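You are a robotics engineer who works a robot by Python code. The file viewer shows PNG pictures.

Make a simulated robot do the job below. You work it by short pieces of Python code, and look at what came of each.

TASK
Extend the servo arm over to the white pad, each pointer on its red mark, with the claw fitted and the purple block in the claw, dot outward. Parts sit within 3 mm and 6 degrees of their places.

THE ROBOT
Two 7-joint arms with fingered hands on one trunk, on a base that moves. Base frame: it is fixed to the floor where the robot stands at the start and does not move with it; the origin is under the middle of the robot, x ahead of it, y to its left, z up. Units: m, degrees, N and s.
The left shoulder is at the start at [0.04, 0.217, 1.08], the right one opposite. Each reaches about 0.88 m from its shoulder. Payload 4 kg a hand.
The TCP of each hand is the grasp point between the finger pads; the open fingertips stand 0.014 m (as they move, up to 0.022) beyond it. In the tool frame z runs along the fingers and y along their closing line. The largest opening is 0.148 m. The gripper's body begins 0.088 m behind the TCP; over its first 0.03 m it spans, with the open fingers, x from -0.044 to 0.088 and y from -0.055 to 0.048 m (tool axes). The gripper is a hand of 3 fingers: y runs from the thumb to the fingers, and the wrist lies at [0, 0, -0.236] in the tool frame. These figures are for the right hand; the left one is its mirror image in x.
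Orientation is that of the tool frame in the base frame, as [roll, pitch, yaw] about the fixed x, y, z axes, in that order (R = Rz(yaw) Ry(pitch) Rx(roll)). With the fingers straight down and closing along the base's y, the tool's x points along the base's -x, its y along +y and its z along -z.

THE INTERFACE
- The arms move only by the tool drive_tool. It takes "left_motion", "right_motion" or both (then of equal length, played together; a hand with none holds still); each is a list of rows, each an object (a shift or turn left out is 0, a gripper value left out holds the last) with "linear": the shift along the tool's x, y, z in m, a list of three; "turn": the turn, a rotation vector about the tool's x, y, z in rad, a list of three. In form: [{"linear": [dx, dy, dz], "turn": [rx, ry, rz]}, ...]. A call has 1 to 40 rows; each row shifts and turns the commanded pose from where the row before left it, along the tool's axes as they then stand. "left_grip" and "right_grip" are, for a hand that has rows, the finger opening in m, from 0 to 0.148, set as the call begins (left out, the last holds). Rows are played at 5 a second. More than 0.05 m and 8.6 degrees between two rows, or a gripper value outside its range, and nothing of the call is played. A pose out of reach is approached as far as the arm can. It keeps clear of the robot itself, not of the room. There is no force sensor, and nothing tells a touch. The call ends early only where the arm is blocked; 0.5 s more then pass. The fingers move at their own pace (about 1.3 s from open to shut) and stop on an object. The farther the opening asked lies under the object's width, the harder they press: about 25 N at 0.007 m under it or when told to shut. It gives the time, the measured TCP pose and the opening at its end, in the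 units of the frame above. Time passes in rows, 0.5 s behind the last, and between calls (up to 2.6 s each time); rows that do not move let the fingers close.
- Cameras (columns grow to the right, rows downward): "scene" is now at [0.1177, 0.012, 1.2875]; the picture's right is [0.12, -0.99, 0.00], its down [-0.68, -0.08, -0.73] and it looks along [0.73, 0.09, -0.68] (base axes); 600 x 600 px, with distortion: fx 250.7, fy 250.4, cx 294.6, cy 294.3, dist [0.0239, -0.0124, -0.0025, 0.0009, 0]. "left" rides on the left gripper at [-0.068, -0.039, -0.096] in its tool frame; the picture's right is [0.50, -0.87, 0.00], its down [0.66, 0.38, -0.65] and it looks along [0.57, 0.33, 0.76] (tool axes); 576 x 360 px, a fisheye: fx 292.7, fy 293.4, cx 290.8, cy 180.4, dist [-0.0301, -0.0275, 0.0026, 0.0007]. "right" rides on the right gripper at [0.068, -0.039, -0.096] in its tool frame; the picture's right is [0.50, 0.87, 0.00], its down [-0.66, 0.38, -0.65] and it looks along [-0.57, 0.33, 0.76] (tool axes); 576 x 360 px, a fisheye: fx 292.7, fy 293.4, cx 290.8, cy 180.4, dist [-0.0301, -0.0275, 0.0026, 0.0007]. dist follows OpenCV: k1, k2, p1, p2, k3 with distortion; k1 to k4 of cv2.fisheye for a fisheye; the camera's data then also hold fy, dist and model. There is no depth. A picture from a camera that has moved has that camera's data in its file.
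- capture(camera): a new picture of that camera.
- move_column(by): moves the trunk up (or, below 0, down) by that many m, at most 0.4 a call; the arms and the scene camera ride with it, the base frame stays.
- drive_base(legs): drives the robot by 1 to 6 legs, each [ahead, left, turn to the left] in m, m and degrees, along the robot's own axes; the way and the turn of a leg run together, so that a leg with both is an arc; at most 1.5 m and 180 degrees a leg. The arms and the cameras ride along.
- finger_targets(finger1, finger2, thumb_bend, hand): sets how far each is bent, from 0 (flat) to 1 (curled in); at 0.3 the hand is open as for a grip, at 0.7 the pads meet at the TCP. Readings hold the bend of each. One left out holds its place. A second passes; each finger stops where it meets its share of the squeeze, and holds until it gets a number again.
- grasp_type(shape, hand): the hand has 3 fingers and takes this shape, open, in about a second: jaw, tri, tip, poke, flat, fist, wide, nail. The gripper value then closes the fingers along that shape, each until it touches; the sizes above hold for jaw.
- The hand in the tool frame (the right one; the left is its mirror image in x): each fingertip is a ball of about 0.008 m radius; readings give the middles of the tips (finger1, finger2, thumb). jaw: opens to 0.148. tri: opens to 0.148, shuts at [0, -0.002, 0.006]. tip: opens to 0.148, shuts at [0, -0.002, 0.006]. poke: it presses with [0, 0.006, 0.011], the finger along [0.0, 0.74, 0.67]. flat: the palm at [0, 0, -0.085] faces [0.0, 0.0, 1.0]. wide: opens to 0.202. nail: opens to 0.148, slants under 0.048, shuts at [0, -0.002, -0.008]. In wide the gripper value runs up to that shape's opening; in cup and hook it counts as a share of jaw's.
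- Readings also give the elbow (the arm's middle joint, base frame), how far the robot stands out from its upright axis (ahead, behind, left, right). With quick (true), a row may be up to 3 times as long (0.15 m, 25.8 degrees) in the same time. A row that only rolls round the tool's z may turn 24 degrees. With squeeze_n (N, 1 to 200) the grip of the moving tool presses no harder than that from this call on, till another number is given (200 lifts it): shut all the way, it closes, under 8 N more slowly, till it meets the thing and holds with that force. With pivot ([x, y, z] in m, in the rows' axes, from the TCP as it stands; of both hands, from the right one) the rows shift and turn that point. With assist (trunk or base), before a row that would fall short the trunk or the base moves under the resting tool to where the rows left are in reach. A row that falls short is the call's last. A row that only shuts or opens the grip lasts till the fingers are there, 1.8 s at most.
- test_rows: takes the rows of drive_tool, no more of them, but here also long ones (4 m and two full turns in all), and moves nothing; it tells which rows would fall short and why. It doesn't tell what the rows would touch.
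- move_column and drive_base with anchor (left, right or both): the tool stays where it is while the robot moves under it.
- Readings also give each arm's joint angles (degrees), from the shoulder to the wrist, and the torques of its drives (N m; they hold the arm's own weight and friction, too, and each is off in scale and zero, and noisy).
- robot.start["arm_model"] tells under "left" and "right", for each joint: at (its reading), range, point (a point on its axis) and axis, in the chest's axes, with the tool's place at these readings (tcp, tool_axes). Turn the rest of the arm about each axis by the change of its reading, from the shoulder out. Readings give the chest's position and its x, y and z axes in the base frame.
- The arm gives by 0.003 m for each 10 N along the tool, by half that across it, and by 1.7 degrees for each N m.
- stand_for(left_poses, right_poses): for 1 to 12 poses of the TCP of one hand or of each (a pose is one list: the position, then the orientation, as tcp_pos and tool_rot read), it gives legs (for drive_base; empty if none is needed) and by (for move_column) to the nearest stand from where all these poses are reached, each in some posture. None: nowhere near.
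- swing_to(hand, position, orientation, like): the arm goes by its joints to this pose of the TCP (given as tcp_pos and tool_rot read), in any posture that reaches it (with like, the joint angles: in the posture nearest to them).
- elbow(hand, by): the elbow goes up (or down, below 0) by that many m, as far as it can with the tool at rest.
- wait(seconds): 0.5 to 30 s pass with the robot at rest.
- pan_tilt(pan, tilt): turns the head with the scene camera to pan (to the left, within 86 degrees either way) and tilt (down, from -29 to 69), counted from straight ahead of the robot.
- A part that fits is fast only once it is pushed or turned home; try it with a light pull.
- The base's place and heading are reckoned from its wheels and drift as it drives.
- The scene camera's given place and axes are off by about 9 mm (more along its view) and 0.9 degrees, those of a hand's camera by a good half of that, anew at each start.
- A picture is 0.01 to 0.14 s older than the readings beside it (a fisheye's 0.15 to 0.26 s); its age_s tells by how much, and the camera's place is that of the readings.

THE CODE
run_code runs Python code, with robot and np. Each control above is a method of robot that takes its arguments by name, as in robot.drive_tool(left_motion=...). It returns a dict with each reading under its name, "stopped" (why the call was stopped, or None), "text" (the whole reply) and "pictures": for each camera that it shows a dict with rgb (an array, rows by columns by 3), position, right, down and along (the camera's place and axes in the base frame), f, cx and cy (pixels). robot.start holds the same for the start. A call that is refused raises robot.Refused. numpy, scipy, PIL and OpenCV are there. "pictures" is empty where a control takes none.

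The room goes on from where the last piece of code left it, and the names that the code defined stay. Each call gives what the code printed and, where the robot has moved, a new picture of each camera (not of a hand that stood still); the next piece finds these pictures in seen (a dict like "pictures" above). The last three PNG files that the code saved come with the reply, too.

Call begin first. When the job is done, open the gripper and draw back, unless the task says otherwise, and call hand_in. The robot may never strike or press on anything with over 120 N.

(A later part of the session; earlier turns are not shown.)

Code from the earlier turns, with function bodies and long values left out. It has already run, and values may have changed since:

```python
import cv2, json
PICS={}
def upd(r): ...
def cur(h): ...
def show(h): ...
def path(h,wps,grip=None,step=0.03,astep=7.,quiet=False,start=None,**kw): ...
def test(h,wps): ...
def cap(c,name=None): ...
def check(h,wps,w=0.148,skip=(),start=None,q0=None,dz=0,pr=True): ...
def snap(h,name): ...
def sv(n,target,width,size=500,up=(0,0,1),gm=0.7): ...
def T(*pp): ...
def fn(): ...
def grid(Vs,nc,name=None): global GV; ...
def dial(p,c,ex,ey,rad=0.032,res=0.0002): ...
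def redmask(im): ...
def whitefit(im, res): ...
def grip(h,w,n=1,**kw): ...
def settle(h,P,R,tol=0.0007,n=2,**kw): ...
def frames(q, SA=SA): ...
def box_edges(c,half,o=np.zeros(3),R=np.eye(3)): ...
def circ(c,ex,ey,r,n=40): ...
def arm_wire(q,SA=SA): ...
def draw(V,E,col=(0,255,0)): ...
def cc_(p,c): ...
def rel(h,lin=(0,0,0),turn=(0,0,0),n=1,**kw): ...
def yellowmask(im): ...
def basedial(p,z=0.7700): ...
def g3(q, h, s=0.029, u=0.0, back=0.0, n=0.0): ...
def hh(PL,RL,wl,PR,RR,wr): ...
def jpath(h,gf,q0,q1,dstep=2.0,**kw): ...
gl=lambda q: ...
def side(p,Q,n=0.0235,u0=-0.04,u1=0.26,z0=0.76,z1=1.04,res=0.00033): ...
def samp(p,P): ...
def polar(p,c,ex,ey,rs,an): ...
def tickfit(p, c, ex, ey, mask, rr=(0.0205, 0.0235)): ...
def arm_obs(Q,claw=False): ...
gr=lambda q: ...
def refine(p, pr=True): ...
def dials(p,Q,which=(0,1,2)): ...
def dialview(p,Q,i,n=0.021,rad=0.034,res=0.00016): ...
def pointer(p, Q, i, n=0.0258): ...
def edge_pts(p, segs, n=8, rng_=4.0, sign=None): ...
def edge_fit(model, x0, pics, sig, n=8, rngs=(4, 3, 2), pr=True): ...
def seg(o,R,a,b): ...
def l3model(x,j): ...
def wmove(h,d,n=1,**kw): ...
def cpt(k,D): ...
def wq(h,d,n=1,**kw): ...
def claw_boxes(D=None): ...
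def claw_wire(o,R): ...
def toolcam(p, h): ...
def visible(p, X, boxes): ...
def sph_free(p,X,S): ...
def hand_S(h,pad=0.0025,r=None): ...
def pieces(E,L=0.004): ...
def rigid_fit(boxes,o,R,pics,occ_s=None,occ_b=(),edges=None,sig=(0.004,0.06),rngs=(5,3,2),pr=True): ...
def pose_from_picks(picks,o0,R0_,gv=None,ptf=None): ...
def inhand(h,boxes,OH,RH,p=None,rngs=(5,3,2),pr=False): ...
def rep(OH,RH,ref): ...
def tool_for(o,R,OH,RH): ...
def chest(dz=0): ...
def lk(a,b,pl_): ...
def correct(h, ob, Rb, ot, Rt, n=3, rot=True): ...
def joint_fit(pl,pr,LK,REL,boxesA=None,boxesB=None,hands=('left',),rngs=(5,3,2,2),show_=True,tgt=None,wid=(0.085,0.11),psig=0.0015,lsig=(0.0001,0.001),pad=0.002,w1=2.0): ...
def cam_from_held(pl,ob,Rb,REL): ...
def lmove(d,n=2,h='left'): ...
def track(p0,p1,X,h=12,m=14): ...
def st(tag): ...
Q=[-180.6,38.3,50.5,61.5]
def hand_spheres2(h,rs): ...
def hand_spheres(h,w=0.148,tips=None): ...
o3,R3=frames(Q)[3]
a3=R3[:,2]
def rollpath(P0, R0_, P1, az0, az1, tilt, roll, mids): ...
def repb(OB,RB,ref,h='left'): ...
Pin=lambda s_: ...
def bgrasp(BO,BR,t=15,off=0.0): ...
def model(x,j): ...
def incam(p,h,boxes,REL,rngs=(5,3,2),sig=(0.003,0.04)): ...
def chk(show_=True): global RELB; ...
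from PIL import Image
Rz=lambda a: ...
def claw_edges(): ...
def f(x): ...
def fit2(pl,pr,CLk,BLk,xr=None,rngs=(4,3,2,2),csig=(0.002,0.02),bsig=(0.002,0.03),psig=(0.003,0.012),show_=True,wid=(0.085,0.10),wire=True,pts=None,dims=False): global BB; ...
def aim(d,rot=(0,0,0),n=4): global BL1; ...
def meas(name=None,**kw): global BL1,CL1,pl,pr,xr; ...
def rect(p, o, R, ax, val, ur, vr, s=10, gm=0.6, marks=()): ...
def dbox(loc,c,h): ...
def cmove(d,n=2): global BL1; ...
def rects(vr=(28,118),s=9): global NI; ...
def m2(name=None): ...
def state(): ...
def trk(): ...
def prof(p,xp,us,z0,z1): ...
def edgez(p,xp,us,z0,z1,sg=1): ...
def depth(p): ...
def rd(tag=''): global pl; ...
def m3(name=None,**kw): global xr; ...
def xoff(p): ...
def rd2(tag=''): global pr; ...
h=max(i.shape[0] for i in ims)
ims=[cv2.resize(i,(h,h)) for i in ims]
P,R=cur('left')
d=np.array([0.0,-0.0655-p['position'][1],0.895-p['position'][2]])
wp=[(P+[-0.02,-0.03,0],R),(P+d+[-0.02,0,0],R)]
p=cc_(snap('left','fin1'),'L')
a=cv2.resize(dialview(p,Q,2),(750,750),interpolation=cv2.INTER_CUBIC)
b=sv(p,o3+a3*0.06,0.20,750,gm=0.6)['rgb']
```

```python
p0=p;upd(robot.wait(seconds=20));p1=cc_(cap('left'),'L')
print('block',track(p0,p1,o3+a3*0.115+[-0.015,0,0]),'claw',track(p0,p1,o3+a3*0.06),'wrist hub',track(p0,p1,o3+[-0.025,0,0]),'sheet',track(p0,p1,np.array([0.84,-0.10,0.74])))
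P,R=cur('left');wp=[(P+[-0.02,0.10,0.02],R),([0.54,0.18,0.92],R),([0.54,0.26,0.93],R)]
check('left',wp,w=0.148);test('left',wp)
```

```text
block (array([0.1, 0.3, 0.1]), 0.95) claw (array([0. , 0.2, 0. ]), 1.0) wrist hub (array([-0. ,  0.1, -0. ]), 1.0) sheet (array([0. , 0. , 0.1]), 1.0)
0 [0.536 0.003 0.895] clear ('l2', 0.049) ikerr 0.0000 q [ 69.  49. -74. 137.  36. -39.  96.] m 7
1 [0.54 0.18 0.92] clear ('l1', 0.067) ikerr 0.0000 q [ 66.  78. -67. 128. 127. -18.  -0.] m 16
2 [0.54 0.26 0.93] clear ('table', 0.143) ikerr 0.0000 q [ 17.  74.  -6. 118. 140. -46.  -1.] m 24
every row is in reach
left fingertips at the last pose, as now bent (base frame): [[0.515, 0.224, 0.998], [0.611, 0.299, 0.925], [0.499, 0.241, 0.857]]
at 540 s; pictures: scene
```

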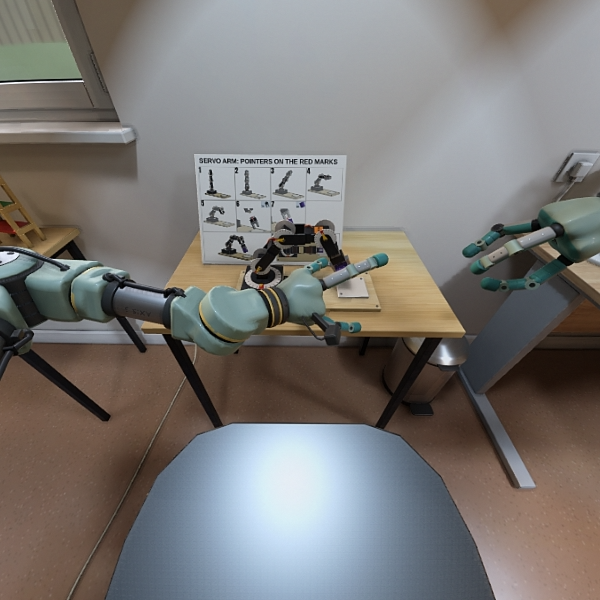

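```python
r=path('left',[wp[0],([0.54,0.12,0.91],R)],step=0.015)
r=rel('right',n=8,right_grip=0.148)
r=upd(robot.drive_base(legs=[[-0.07,0,0]]));show('left');show('right')
upd(robot.wait(seconds=1))
p=cc_(cap('left'),'L');ps=cc_(cap('scene'),'S')
grid([sv(p,[0.70,0.0,0.83],0.38,750,gm=0.7),sv(ps,[0.73,0.0,0.80],0.62,750,gm=0.8)],2)
```

```text
left [0.538, 0.1204, 0.9094] [101.5, 31.0, 38.2] w 0.1478 J [100.7, 69.8, -109.2, 133.9, 4.1, -7.1, 118.2] el [0.264, 0.5501, 0.9977]
right [0.5422, -0.3096, 0.9211] [-175.2, 45.2, -91.7] w 0.1475 J [85.5, 69.4, -62.8, 93.2, -85.6, 103.7, 1.0] el [0.2667, -0.5502, 0.9813]
left [0.4704, 0.1184, 0.9093] [101.5, 31.0, 38.3] w 0.1478 J [100.6, 69.7, -109.1, 133.9, 4.0, -7.1, 118.2] el [0.1957, 0.5507, 0.9982]
right [0.473, -0.3104, 0.9201] [-175.3, 45.2, -91.7] w 0.1475 J [85.5, 69.3, -62.8, 93.2, -85.6, 103.7, 1.0] el [0.1979, -0.5511, 0.9828]
at 548 s; pictures: scene, right, left, p079.png
```

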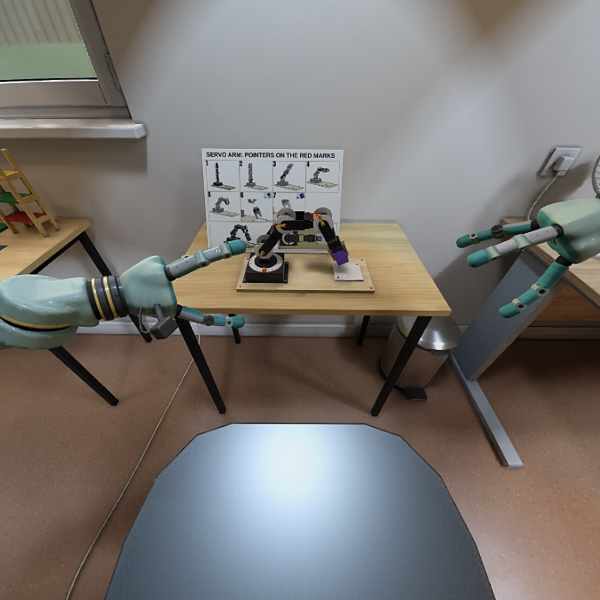

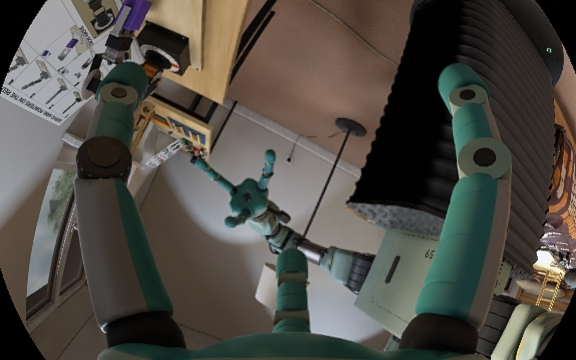

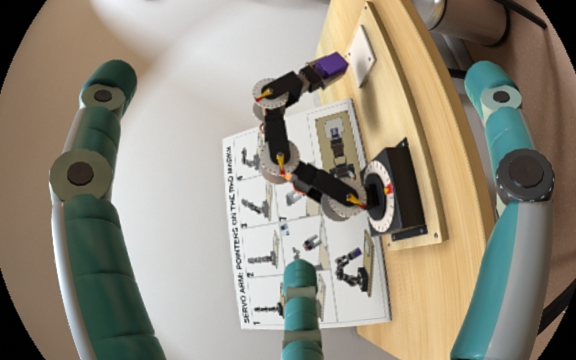

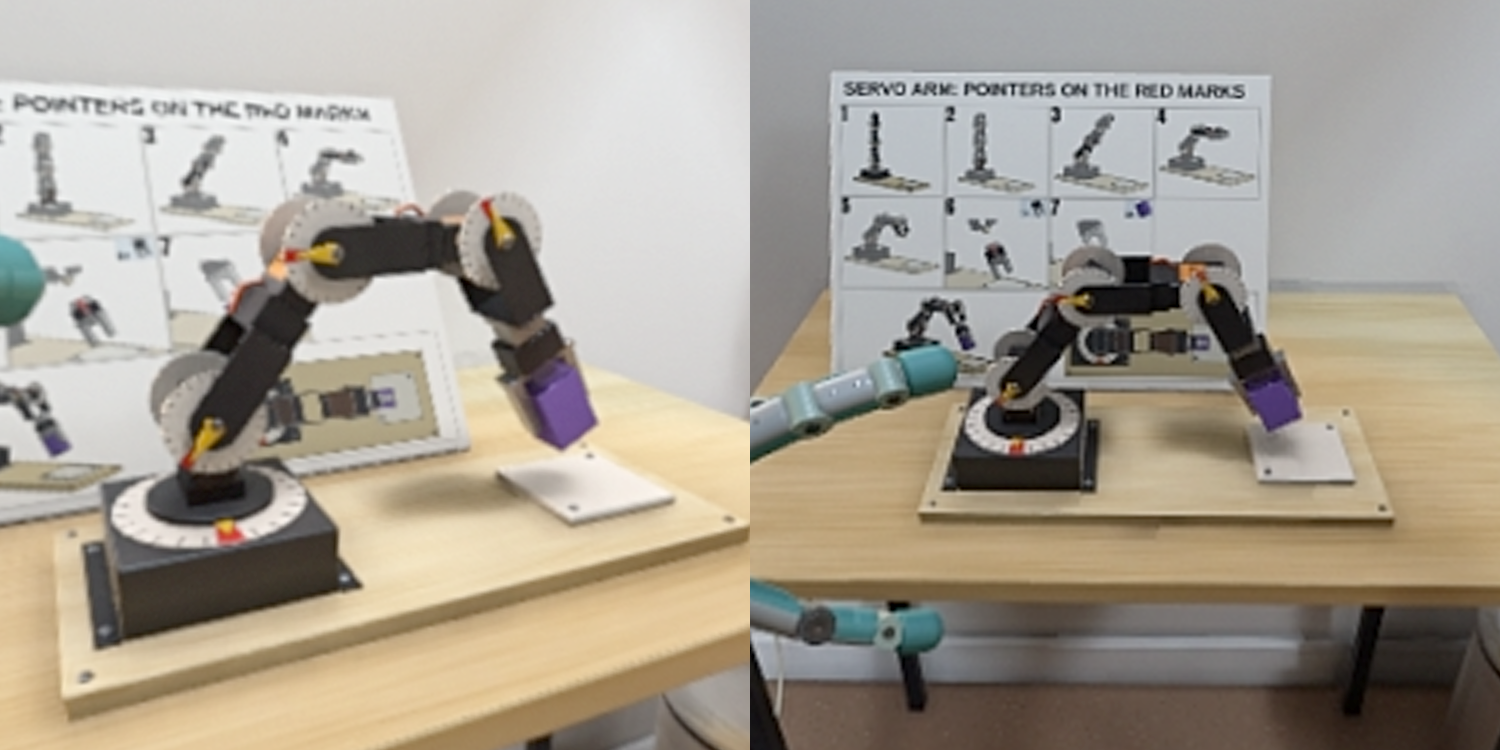

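Request:
hand_in()

```text
Handed in.
```

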